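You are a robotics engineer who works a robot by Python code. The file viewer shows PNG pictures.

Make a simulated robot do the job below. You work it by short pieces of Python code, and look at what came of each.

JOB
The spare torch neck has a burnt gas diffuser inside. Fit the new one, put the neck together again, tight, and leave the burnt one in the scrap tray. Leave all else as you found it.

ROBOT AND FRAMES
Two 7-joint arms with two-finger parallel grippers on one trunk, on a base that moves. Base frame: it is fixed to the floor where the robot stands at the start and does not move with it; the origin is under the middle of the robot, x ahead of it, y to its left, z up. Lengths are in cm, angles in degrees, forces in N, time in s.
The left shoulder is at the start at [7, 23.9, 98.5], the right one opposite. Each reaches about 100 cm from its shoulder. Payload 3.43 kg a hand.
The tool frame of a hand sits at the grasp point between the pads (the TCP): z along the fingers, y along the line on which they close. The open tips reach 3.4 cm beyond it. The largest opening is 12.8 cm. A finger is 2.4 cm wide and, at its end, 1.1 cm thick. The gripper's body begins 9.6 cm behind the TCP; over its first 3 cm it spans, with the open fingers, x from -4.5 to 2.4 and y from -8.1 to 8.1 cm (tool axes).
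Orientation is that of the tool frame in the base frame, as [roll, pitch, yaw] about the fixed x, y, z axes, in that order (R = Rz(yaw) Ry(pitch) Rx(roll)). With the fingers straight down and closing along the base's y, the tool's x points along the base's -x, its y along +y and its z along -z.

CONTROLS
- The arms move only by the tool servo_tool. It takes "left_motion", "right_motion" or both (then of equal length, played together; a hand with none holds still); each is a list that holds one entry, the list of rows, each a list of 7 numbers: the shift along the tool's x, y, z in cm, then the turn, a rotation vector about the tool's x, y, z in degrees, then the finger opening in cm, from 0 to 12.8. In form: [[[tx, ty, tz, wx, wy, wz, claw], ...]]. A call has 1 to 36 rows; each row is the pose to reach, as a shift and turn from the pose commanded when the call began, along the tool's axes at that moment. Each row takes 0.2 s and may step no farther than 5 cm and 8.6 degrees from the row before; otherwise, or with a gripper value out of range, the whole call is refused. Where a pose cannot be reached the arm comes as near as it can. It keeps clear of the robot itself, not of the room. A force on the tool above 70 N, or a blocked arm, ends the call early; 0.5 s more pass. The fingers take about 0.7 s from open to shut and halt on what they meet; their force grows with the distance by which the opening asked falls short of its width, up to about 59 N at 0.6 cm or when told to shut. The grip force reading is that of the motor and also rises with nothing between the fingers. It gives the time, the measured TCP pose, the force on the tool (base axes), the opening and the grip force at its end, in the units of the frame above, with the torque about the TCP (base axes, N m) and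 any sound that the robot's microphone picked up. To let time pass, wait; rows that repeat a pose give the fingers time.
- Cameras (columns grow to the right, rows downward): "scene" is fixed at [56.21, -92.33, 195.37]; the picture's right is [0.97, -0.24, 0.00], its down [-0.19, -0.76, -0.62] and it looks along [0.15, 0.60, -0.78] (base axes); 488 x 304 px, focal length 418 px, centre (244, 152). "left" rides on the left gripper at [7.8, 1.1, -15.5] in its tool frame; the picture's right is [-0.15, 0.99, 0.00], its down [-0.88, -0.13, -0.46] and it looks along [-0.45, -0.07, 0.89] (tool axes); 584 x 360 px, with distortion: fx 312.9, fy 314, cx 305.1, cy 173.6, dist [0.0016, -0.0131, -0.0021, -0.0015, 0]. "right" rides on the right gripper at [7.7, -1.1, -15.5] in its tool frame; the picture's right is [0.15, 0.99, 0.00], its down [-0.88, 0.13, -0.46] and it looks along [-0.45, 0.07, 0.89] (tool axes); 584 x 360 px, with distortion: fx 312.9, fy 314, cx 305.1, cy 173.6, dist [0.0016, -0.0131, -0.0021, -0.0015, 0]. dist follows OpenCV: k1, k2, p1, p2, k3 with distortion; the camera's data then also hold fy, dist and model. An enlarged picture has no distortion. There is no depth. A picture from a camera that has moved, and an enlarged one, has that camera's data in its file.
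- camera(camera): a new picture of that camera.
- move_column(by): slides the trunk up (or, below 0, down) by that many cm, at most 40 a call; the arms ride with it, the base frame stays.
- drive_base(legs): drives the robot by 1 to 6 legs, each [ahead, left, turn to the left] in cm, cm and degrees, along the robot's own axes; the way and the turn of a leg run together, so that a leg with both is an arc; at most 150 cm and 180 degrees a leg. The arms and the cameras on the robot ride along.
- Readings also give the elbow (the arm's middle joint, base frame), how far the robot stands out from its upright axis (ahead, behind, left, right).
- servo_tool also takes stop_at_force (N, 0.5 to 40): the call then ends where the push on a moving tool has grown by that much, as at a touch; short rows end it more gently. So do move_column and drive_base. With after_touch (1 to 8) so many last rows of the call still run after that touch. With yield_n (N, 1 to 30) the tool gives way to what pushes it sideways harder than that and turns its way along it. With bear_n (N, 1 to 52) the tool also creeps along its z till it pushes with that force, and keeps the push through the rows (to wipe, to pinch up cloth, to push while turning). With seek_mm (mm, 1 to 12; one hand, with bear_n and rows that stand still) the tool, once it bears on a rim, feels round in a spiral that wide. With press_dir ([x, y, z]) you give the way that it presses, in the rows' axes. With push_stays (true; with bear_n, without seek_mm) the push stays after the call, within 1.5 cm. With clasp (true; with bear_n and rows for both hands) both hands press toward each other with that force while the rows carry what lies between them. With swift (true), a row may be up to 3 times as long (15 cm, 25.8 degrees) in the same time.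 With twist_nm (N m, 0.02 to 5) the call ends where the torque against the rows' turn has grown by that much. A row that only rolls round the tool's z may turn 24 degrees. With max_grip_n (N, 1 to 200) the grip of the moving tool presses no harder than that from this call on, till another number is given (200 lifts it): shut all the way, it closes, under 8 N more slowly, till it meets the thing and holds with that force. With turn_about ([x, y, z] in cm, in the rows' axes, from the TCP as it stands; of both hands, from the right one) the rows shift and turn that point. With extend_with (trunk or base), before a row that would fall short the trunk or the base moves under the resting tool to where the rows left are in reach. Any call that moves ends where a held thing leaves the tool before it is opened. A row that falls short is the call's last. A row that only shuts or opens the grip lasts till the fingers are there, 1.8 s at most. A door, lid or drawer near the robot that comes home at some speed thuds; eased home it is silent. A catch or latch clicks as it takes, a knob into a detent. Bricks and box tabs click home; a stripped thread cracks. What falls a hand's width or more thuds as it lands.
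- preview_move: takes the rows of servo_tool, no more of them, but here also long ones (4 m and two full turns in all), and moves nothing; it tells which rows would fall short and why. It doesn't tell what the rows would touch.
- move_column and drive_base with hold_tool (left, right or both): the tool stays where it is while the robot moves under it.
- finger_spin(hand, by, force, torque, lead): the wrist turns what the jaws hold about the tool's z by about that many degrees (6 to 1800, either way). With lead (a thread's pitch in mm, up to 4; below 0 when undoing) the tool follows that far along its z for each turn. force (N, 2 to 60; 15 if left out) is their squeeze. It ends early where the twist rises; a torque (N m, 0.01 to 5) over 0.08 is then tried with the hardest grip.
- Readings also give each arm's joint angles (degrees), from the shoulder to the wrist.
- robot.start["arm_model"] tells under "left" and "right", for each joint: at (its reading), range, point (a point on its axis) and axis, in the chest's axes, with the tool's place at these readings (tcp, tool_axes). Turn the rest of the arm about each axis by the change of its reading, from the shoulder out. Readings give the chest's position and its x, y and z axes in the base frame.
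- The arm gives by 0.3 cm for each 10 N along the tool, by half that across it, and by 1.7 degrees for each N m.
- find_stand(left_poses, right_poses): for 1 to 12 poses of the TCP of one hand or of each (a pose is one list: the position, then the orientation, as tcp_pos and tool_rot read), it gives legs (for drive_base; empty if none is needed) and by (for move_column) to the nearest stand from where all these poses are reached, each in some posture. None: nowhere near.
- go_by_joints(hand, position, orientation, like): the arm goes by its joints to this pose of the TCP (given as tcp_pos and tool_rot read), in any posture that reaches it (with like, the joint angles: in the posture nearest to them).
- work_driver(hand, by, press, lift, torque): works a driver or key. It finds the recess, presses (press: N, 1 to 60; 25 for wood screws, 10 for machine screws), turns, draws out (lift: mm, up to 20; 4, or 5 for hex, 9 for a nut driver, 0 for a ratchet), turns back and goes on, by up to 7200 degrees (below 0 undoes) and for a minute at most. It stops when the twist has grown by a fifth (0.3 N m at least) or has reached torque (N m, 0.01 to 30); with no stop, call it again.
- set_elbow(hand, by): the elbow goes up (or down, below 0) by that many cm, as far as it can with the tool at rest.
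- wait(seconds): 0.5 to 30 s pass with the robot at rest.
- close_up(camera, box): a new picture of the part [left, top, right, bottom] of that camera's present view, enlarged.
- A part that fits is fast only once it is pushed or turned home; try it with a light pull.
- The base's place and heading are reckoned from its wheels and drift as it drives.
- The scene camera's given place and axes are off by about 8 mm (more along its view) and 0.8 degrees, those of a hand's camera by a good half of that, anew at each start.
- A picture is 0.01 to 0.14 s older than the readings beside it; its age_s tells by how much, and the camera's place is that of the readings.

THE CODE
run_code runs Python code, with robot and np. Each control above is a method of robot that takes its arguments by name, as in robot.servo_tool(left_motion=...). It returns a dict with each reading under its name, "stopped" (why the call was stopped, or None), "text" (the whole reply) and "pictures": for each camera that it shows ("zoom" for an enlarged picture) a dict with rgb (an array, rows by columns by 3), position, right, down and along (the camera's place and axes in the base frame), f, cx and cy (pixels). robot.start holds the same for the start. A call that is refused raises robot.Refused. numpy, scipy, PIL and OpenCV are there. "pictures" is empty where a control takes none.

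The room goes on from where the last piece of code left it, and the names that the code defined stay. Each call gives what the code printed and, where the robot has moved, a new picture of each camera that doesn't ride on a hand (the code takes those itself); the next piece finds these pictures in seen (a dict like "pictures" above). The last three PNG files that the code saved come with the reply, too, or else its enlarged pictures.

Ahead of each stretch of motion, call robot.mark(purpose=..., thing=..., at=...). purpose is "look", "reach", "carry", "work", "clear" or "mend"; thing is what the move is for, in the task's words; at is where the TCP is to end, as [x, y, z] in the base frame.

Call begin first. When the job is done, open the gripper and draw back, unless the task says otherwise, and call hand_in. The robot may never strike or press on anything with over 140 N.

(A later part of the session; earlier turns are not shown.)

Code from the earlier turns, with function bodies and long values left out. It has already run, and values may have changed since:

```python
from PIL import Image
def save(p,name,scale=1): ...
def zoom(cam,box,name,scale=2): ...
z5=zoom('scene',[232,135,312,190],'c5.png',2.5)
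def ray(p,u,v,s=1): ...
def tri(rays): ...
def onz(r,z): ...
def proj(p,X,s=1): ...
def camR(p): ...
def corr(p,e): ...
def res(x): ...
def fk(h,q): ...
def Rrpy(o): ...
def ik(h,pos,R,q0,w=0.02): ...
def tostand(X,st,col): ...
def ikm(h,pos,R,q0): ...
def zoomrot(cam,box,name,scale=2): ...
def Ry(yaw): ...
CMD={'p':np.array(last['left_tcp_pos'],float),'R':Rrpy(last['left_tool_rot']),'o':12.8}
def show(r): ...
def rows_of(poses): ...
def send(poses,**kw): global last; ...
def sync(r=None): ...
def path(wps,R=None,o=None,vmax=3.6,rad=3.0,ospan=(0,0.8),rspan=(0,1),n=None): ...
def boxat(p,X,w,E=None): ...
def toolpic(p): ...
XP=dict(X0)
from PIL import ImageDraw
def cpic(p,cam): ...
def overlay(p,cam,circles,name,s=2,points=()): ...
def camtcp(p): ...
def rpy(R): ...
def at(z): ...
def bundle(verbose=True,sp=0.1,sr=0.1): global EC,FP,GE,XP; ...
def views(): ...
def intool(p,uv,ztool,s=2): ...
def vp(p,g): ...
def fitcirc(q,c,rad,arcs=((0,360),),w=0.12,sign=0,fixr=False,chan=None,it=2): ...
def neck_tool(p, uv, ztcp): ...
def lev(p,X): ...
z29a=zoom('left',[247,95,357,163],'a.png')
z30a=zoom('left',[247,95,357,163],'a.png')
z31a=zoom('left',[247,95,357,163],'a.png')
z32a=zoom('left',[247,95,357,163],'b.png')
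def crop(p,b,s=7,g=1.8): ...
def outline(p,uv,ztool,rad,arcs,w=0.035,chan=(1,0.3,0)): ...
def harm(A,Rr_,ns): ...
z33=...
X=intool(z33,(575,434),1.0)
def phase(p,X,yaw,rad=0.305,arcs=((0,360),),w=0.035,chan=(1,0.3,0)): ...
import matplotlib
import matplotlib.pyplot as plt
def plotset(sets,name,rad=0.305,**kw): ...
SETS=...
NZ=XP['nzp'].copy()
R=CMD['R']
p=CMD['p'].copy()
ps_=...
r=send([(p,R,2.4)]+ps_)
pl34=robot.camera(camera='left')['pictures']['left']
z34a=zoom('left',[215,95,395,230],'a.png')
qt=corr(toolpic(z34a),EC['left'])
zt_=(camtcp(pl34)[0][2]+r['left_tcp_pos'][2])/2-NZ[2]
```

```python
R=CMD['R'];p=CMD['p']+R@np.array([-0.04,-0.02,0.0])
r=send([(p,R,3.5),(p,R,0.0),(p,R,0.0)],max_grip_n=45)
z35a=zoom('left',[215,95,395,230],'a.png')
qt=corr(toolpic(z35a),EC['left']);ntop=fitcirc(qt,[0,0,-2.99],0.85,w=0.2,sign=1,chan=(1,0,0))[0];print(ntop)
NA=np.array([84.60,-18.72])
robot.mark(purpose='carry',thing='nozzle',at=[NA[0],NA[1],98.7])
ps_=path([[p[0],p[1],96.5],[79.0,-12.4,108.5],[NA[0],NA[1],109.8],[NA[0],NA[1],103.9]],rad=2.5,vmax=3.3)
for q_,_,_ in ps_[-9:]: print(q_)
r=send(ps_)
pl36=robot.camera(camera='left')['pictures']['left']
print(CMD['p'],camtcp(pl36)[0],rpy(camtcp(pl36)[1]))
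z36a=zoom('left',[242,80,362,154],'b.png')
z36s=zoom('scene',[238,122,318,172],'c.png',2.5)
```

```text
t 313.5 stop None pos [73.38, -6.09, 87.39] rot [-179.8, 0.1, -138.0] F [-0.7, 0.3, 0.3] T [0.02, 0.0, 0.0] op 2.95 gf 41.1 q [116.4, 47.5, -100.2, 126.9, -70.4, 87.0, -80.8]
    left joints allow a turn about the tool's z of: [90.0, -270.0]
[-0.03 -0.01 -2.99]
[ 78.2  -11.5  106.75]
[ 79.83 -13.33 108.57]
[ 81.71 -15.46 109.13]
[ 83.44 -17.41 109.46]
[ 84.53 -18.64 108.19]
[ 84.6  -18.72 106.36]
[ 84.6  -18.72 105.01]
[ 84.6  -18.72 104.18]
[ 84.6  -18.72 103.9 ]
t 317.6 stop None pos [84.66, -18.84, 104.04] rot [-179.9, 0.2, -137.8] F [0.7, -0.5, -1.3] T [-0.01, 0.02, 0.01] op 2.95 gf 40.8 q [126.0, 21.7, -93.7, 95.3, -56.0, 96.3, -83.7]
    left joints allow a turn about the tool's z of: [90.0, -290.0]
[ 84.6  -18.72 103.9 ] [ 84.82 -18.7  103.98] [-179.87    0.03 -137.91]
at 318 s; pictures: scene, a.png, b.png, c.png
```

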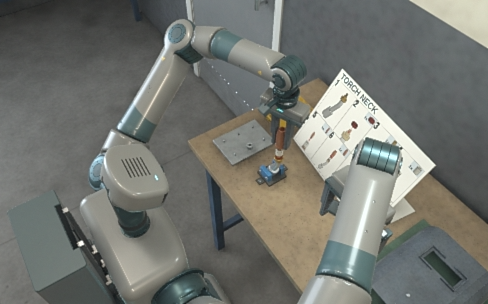

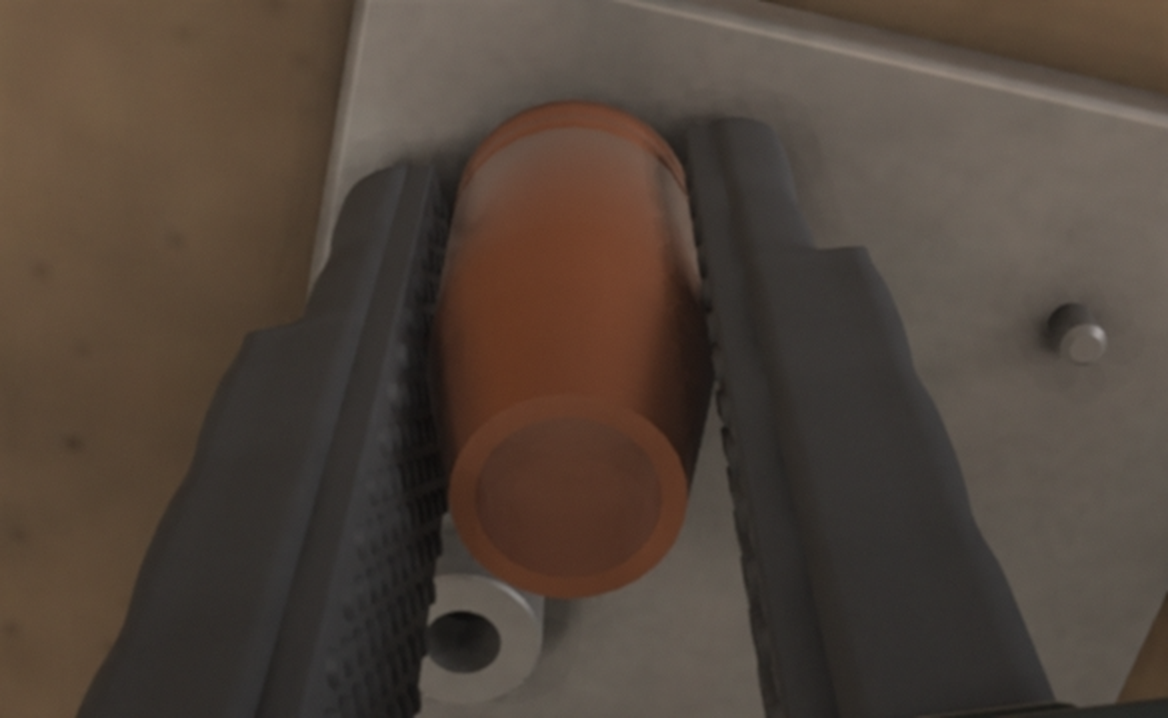

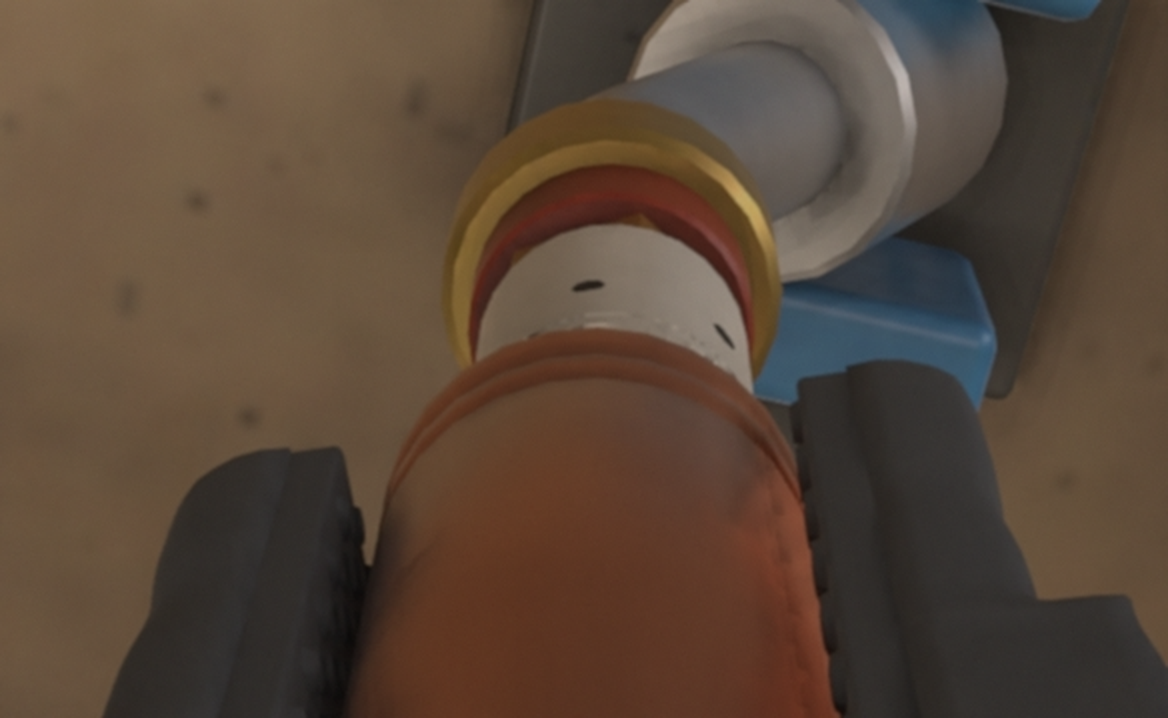

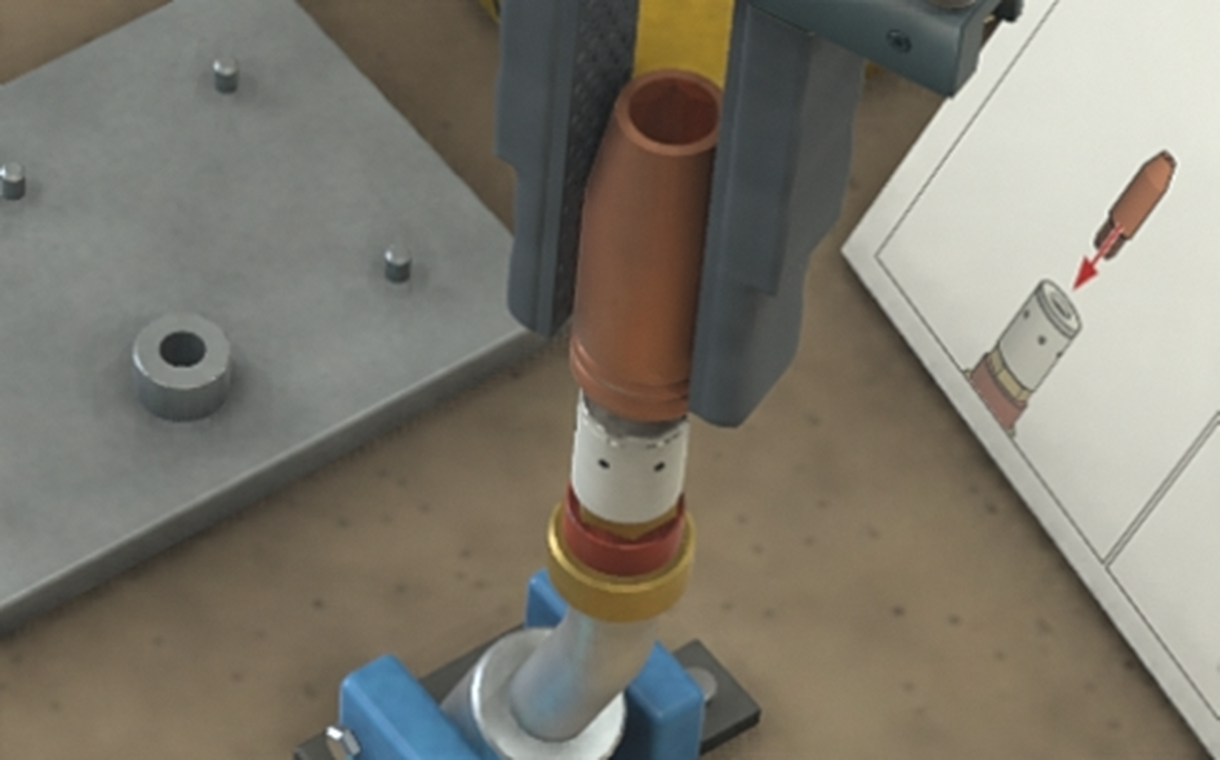

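```python
def neckfit(p,ztcp,c0):
    qt=corr(toolpic(p),EC['left'])
    a=fitcirc(qt,[c0[0],c0[1],ztcp-96.05],1.11,arcs=((-60,60),),w=0.12,sign=-1,chan=(0,0,1),fixr=True)
    b=fitcirc(qt,[c0[0],c0[1],ztcp-94.25],1.2,arcs=((-60,60),),w=0.12,sign=1,chan=(0,1,0),fixr=True)
    return a,b
for nm,p,zt_,c0 in (('31',z31a,102.6,(0,0)),('32',z32a,102.6,(0,0)),('36',z36a,104.0,(0,0.1))):
    a,b=neckfit(p,zt_,c0);print(nm,a,b,lev(p,a[0]),lev(p,b[0]))
print('tip31',lev(z31a,intool(z31a,(591,626),1.03)),'tip32',lev(z32a,intool(z32a,(593,631),1.03)))
qt=corr(toolpic(z36a),EC['left'])
nb=fitcirc(qt,[0,0,4.42],1.49,arcs=((-45,45),),w=0.12,sign=1,chan=(0,0,1),fixr=True);print(nb,lev(z36a,nb[0]),lev(z36a,ntop))
print(fitcirc(qt,[0,0,4.42],1.49,arcs=((-60,60),),w=0.12,sign=1,chan=(0,1,0)))
```

```text
31 (array([0.01, 0.02, 6.55]), 1.11, 0.00032475082521210563) (array([-0.04, -0.01,  8.35]), 1.2, 0.0033234325448611157) [-0.    0.03 -6.55] [ 0.05  0.07 -8.35]
32 (array([-0.  ,  0.  ,  6.55]), 1.11, 0.0004426161864770073) (array([-0.05, -0.03,  8.35]), 1.2, 0.00249689699956257) [ 0.03  0.04 -6.55] [ 0.09  0.06 -8.35]
36 (array([0.06, 0.13, 7.95]), 1.11, 0.0028771141669962086) (array([0.  , 0.11, 9.75]), 1.2, 0.0003760287467868828) [-0.11  0.05 -7.95] [-0.05  0.07 -9.75]
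tip31 [ 0.02  0.02 -1.03] tip32 [ 0.04  0.04 -1.03]
(array([-0.07, -0.02,  4.42]), 1.49, 0.0023839587506286897) [ 0.07  0.03 -4.42] [0.03 0.02 2.99]
(array([-0.07, -0.01,  4.42]), np.float64(1.4916189241467244), 0.003927044647049405)
at 318 s; pictures: none, as the robot has not moved
```

```python
R=CMD['R'];p=CMD['p']+[-0.14,0.02,0]
r=send([(np.array([p[0],p[1],z_]),R,0.0) for z_ in (103.7,103.4,103.1,102.7,102.2,101.7,101.2,100.7,100.3,100.0,99.75,99.5,99.25,99.0,98.8,98.6,98.4)],stop_at_force=7)
pl37=robot.camera(camera='left')['pictures']['left']
print(CMD['p'],camtcp(pl37)[0],rpy(camtcp(pl37)[1]))
z37a=zoom('left',[215,95,395,230],'b.png')
z37s=zoom('scene',[238,120,318,185],'c.png',2.5)
```

```text
t 321.0 stop stopped in row 14 (left hand): the force on the tool changed by as much as was asked; the commanded pose now lies on the row's line, as far along as the tool got pos [84.64, -18.76, 99.54] rot [-179.9, 0.2, -137.8] F [1.6, 0.6, -4.0] T [0.05, -0.04, 0.01] op 2.95 gf 40.7 q [123.4, 22.9, -95.4, 100.4, -58.8, 92.1, -81.5]
    left joints allow a turn about the tool's z of: [100.0, -290.0]
    stopped in row 14 (left hand): the force on the tool changed by as much as was asked; the commanded pose now lies on the row's line, as far along as the tool got
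[ 84.46 -18.7   98.4 ] [ 84.63 -18.8   99.51] [-179.89    0.17 -137.85]
at 321 s; pictures: scene, b.png, c.png
```

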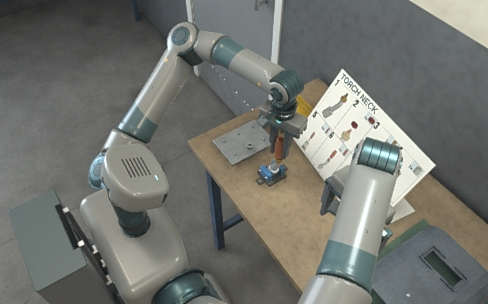

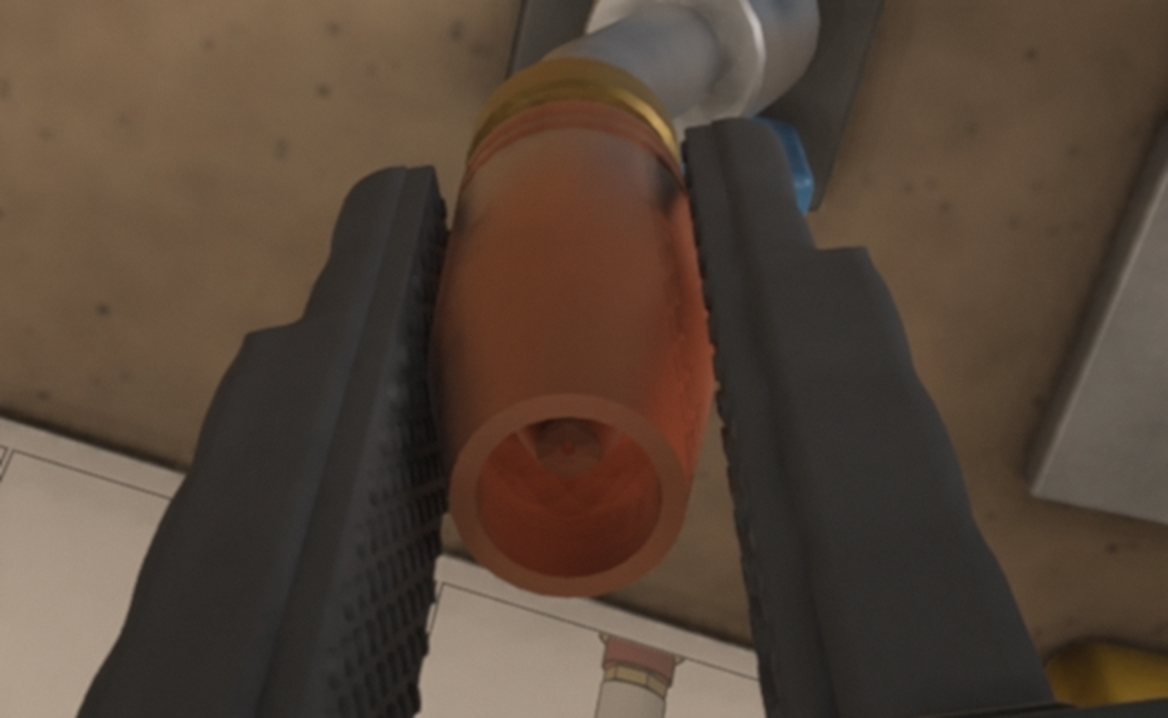

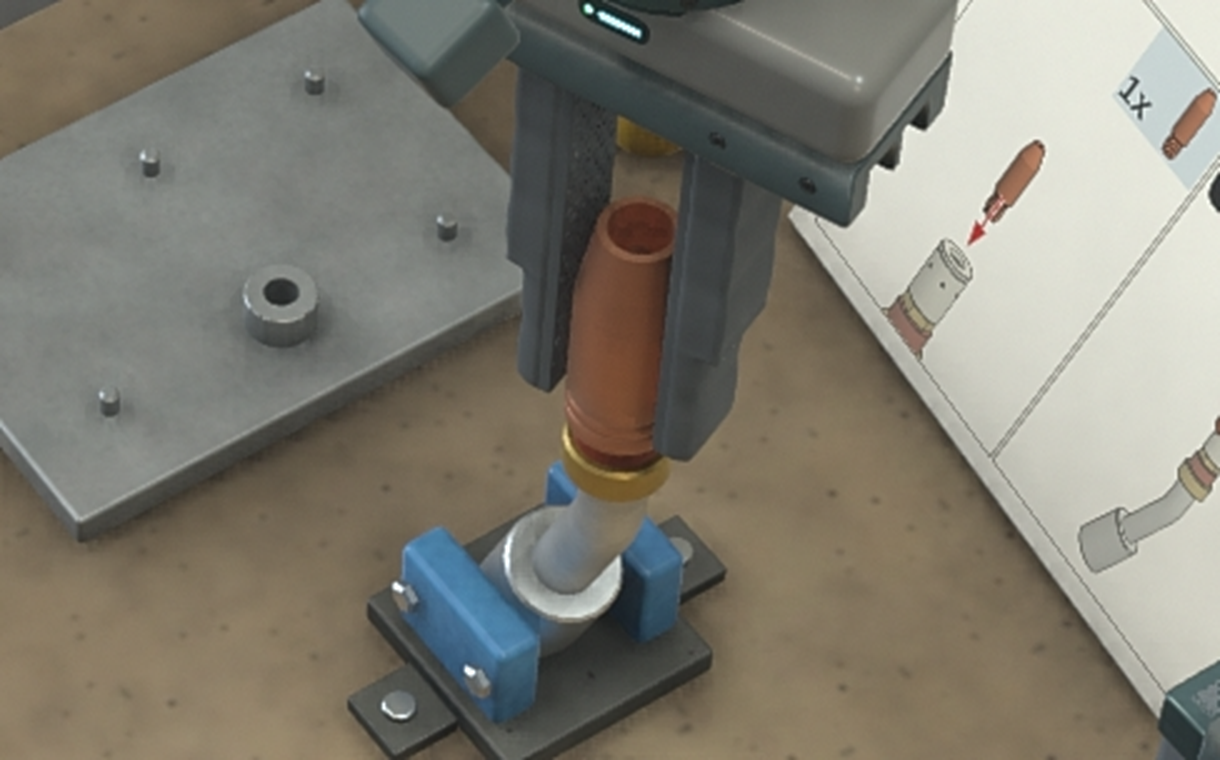

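```python
CMD['p'][2]=99.52
robot.mark(purpose='work',thing='nozzle',at=[84.62,-18.74,98.7])
R=CMD['R'];p=CMD['p']+[0.02,0.01,0]
r=send([(np.array([p[0],p[1],z_]),R,0.0) for z_ in np.arange(99.3,97.1,-0.15)],stop_at_force=38)
pl38=robot.camera(camera='left')['pictures']['left']
print(CMD['p'],camtcp(pl38)[0],rpy(camtcp(pl38)[1]))
z38a=zoom('left',[215,95,395,230],'b.png')
z38s=zoom('scene',[238,120,318,185],'c.png',2.5)
```

```text
t 324.2 stop None pos [84.66, -18.68, 98.45] rot [-179.7, 0.3, -137.6] F [2.0, 2.0, 24.3] T [0.09, 0.13, 0.06] op 2.95 gf 41.3 q [122.4, 23.1, -95.6, 101.2, -59.9, 91.3, -80.8]
    left joints allow a turn about the tool's z of: [100.0, -290.0]
    heard: snap
[ 84.48 -18.69  97.2 ] [ 84.48 -18.69  98.73] [-179.77    0.38 -137.7 ]
at 324 s; pictures: scene, b.png, c.png
```

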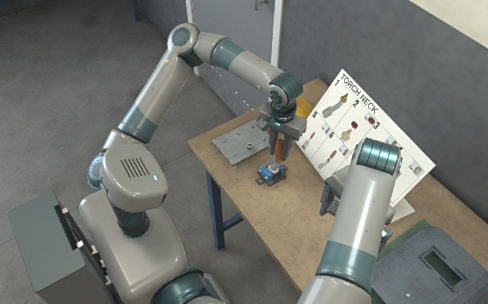

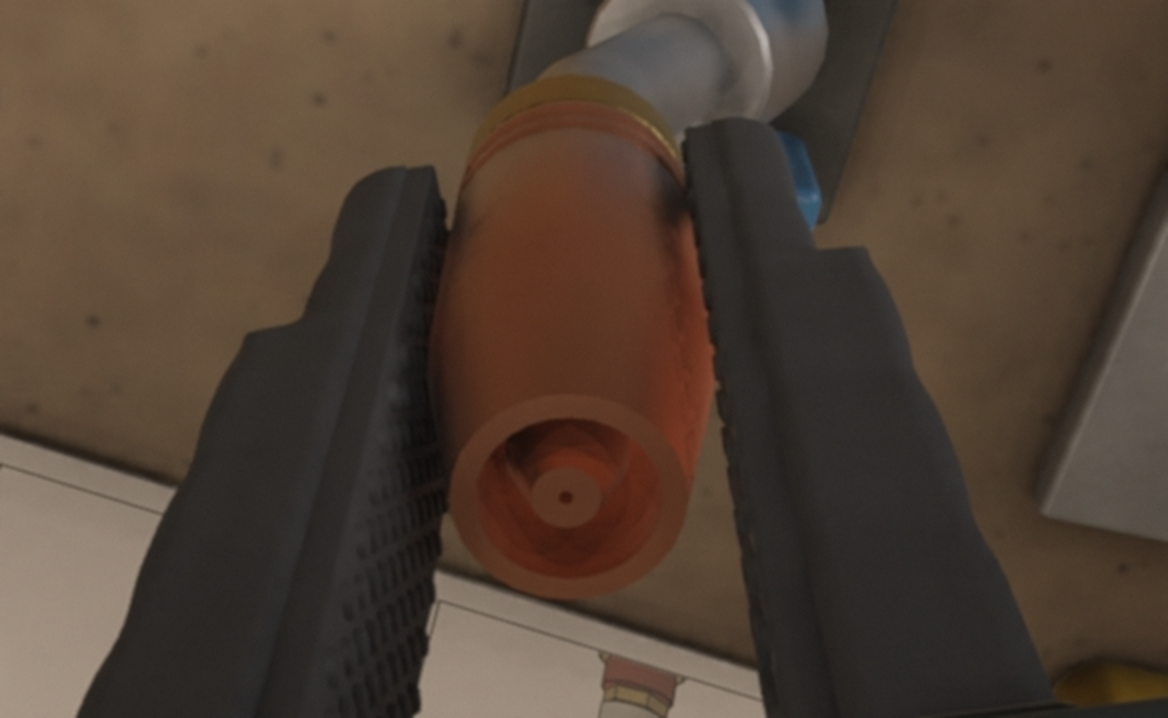

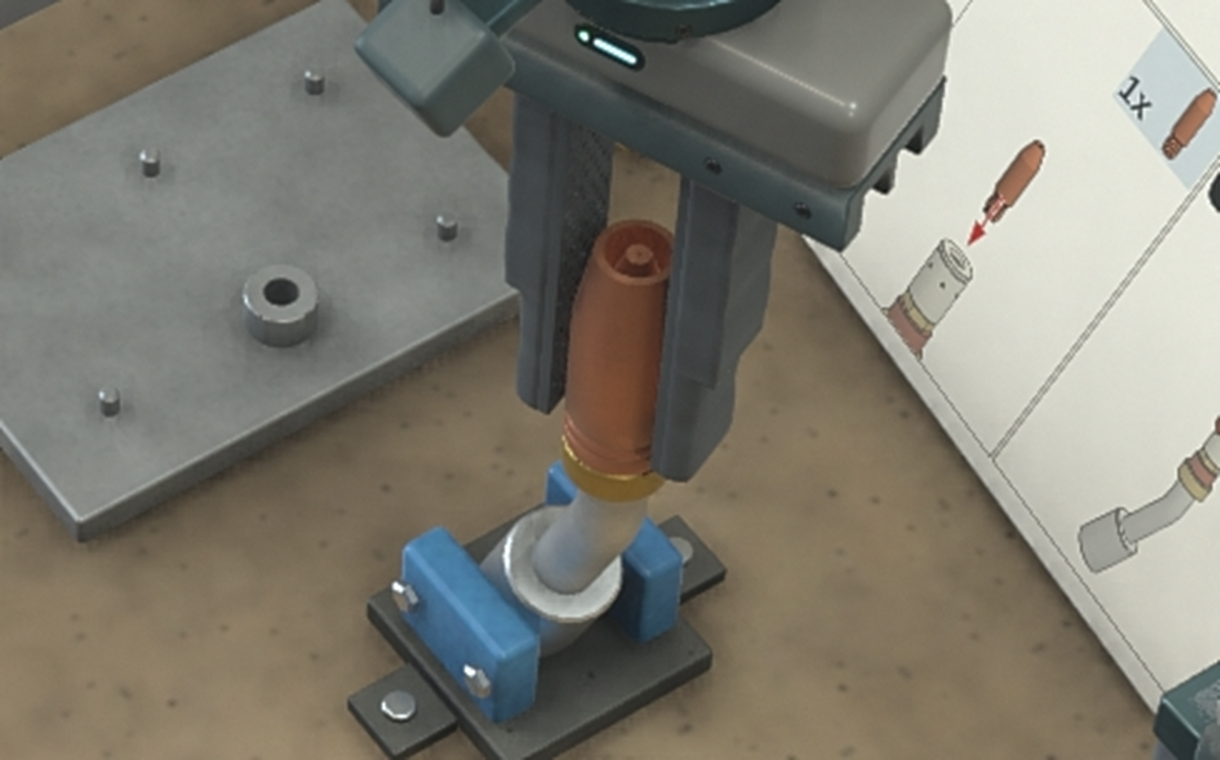

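```python
R=CMD['R'];p=CMD['p'].copy()
r=send([(np.array([p[0],p[1],z_]),R,0.0) for z_ in (97.7,98.2,98.55,98.75,98.87,98.87,98.87)])
print(r.get('left_mean force'))
z39a=zoom('left',[215,95,395,230],'b.png')
z39s=zoom('scene',[238,120,318,185],'c.png',2.5)
```

```text
t 325.7 stop None pos [84.67, -18.68, 98.48] rot [-179.9, 0.1, -137.9] F [3.2, 1.6, -12.6] T [0.06, -0.06, -0.02] op 2.91 gf 40.7 q [122.5, 23.0, -95.2, 101.4, -59.7, 91.7, -80.7]
    left joints allow a turn about the tool's z of: [100.0, -290.0]
[2.09, 0.86, -13.01]
at 326 s; pictures: scene, b.png, c.png
```

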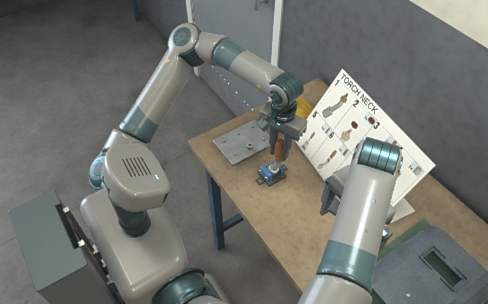

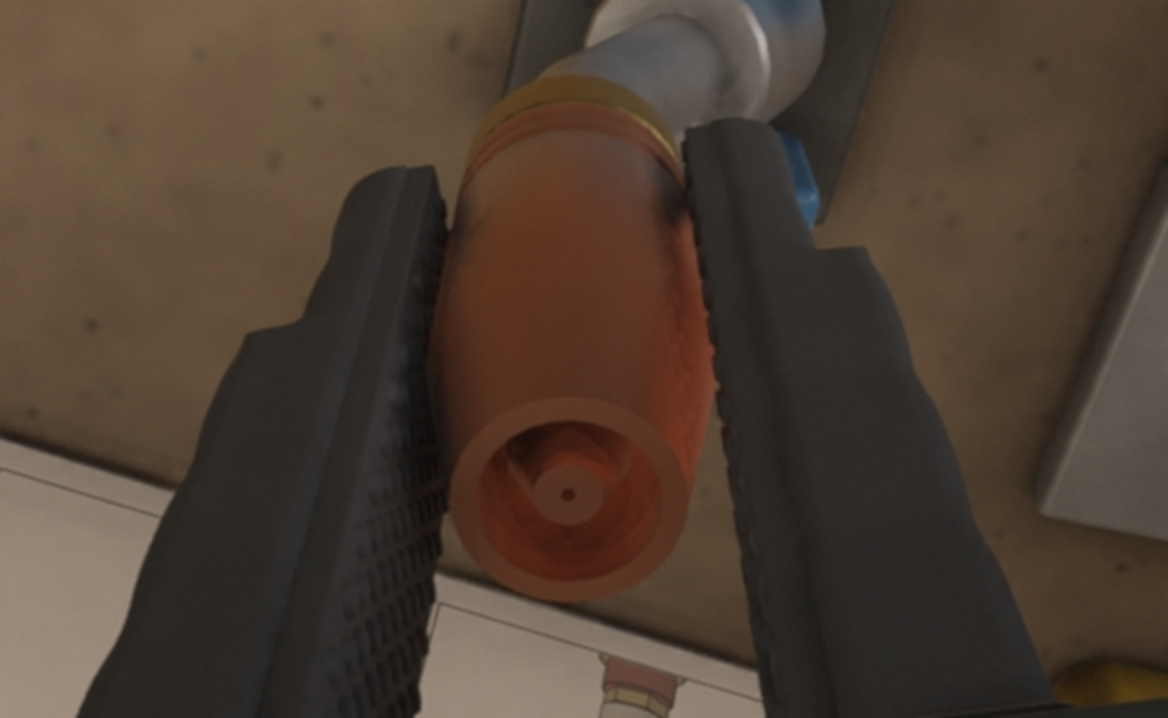

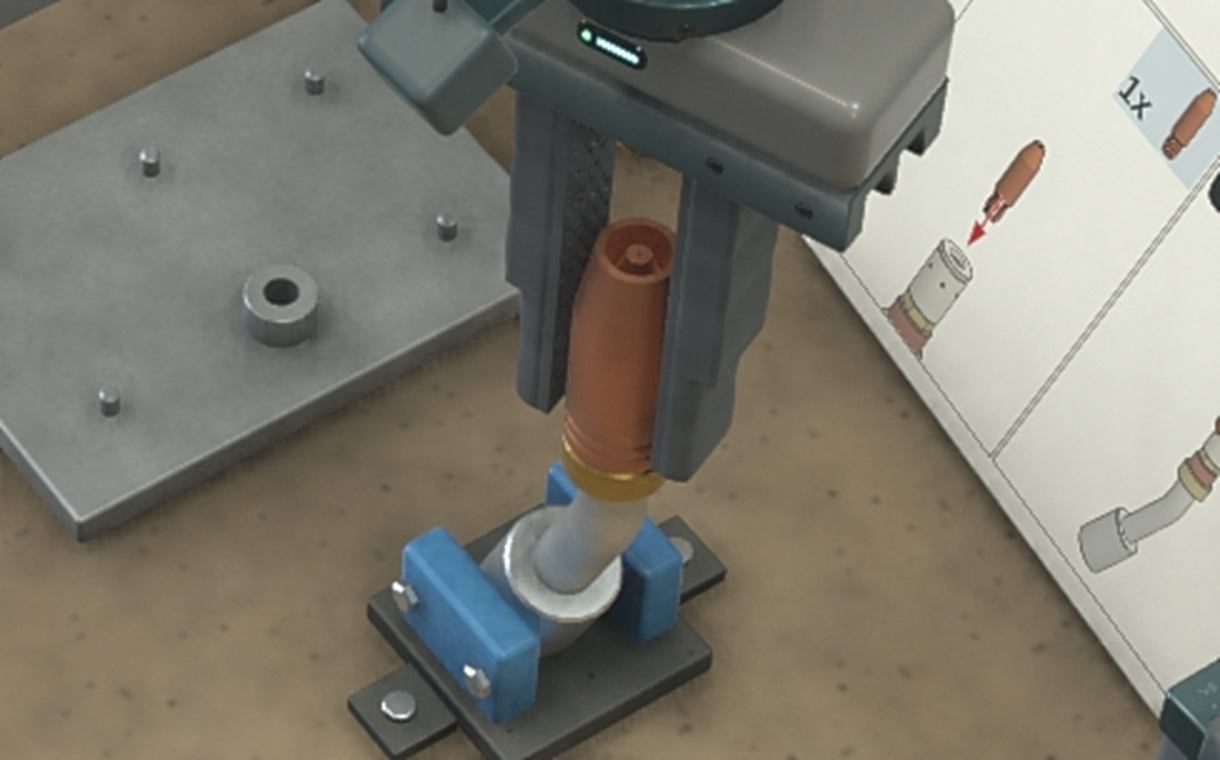

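```python
R=CMD['R'];p=CMD['p'].copy()
r=send([(np.array([p[0],p[1],z_]),R,0.0) for z_ in (98.4,97.95,97.7)]+[(np.array([p[0],p[1],98.15]),R,0.0)])
robot.mark(purpose='clear',thing='torch neck',at=[76,-8,116])
p=CMD['p'].copy();CMD['o']=5.5
ps_=path([[p[0],p[1],110.0],[76,-8,116]],o=8.0,ospan=(0.0,0.7),rad=3.5,vmax=3.8)
r=send([(p,R,5.5)]+ps_)
zf=zoom('scene',[232,135,312,190],'a.png',2.5)
zf2=zoom('scene',[205,85,325,195],'b.png',2.5)
plf=robot.camera(camera='left')['pictures']['left']
d=np.abs(zf['rgb'].astype(float)-z5['rgb'].astype(float))
Image.fromarray(np.hstack([crop(z5,(240,10,340,170),5,1.2),crop(zf,(240,10,340,170),5,1.2)])).save('c.png')
```

```text
t 326.8 stop None pos [84.65, -18.68, 98.43] rot [-179.6, 0.5, -137.9] F [2.0, 2.2, 4.8] T [0.08, -0.17, 0.01] op 2.91 gf 40.7 q [122.2, 23.1, -95.1, 101.6, -60.2, 91.5, -80.5]
    left joints allow a turn about the tool's z of: [100.0, -290.0]
t 330.3 stop None pos [75.77, -8.17, 116.12] rot [-179.6, 0.1, -137.9] F [0.0, 0.2, 0.4] T [-0.03, 0.01, -0.02] op 7.99 gf 0.0 q [141.7, 33.9, -98.7, 92.3, -45.8, 107.8, -95.9]
    left joints allow a turn about the tool's z of: [80.0, -290.0]
at 330 s; pictures: scene, a.png, b.png, c.png
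```

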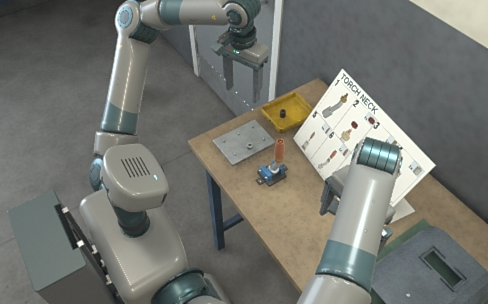

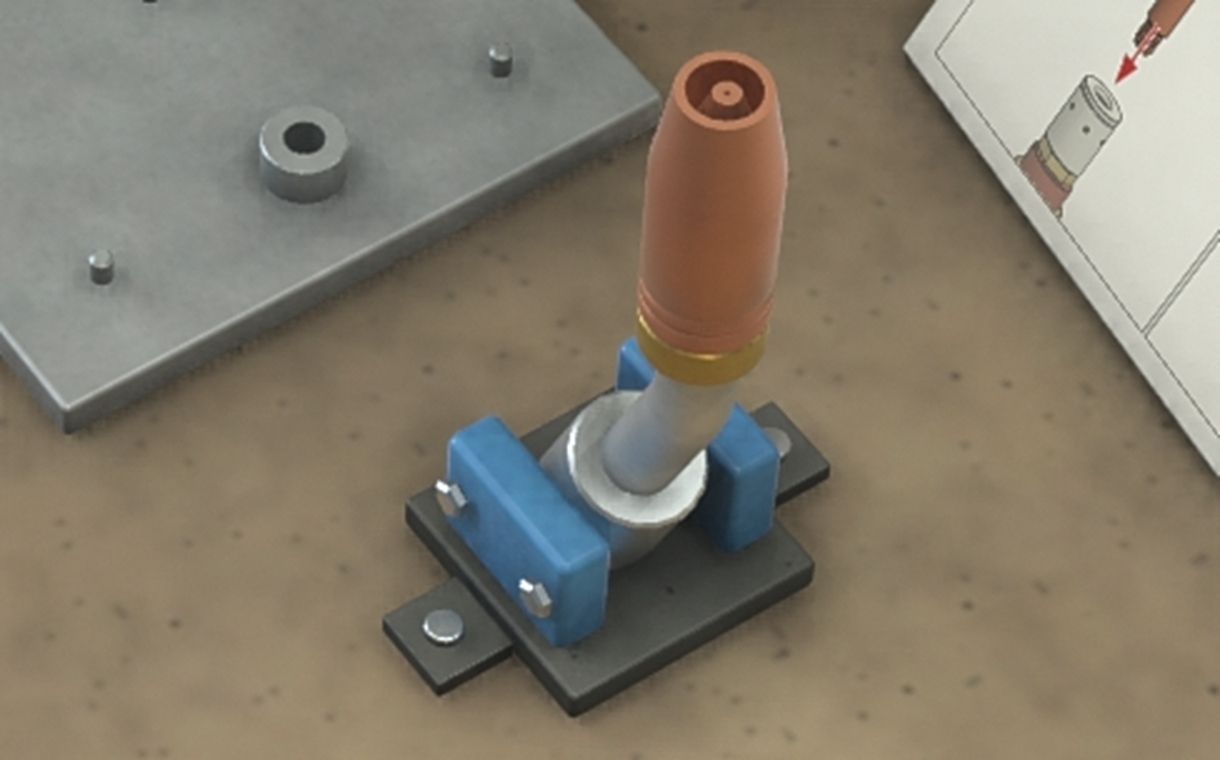

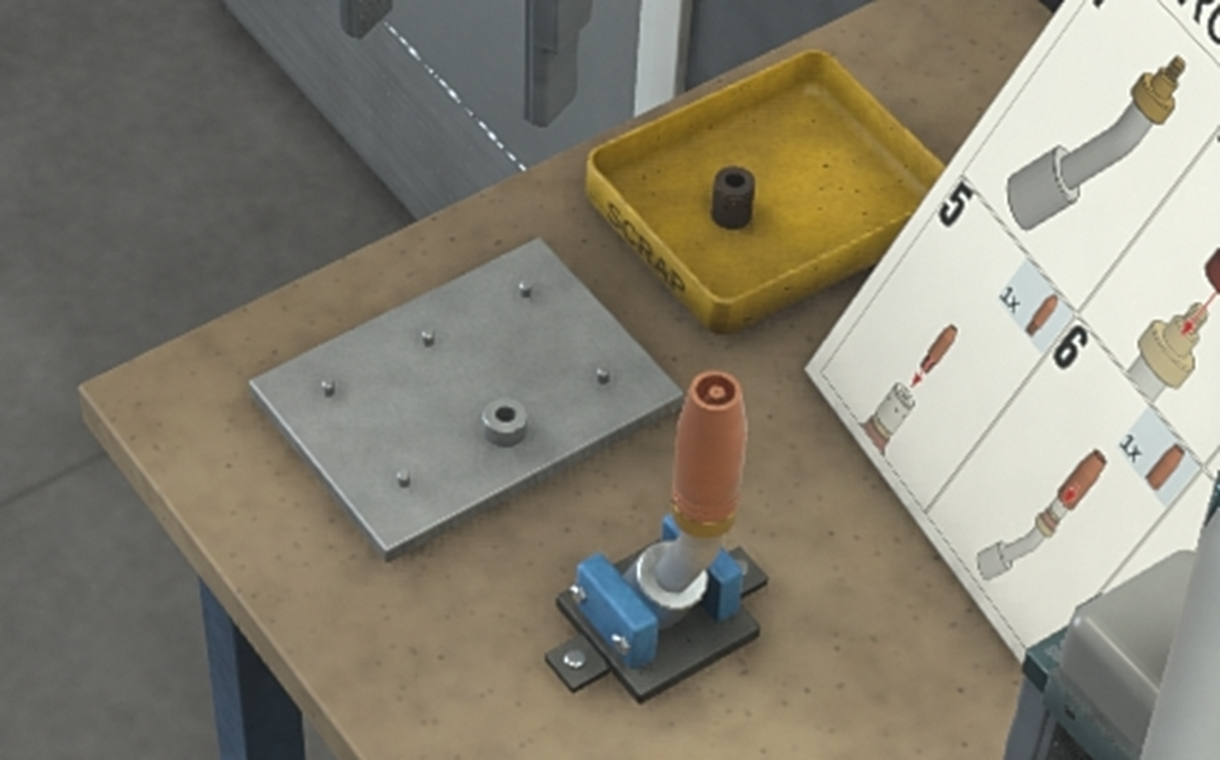

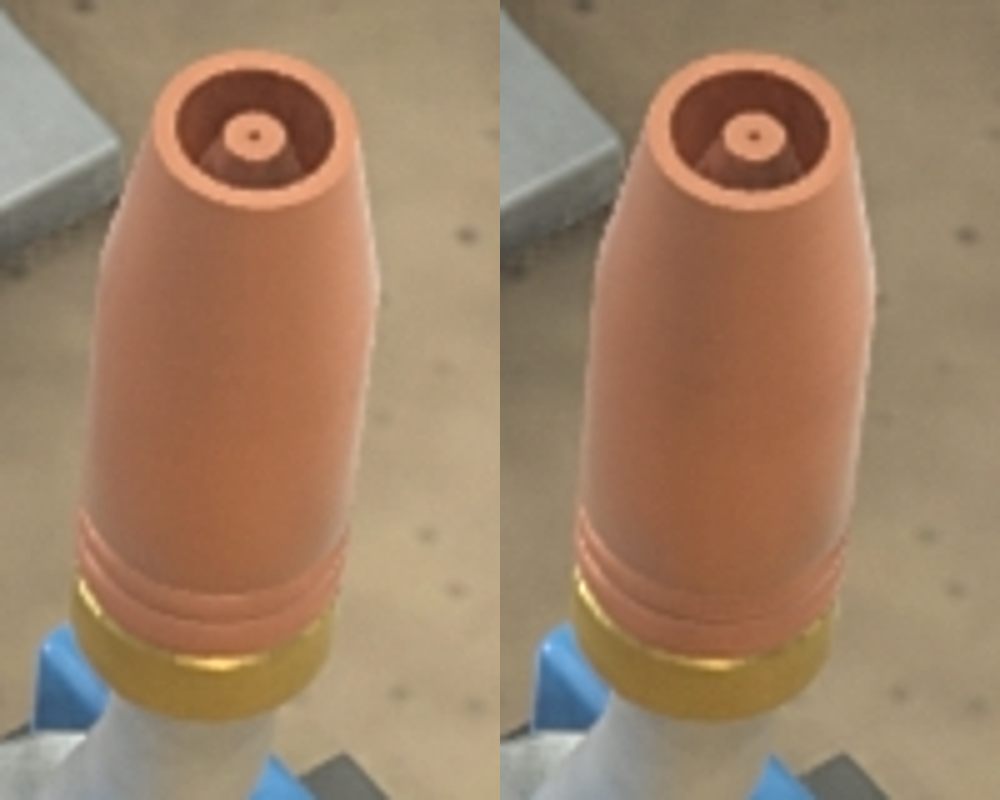

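Request:
hand_in()

```text
Handed in.
```

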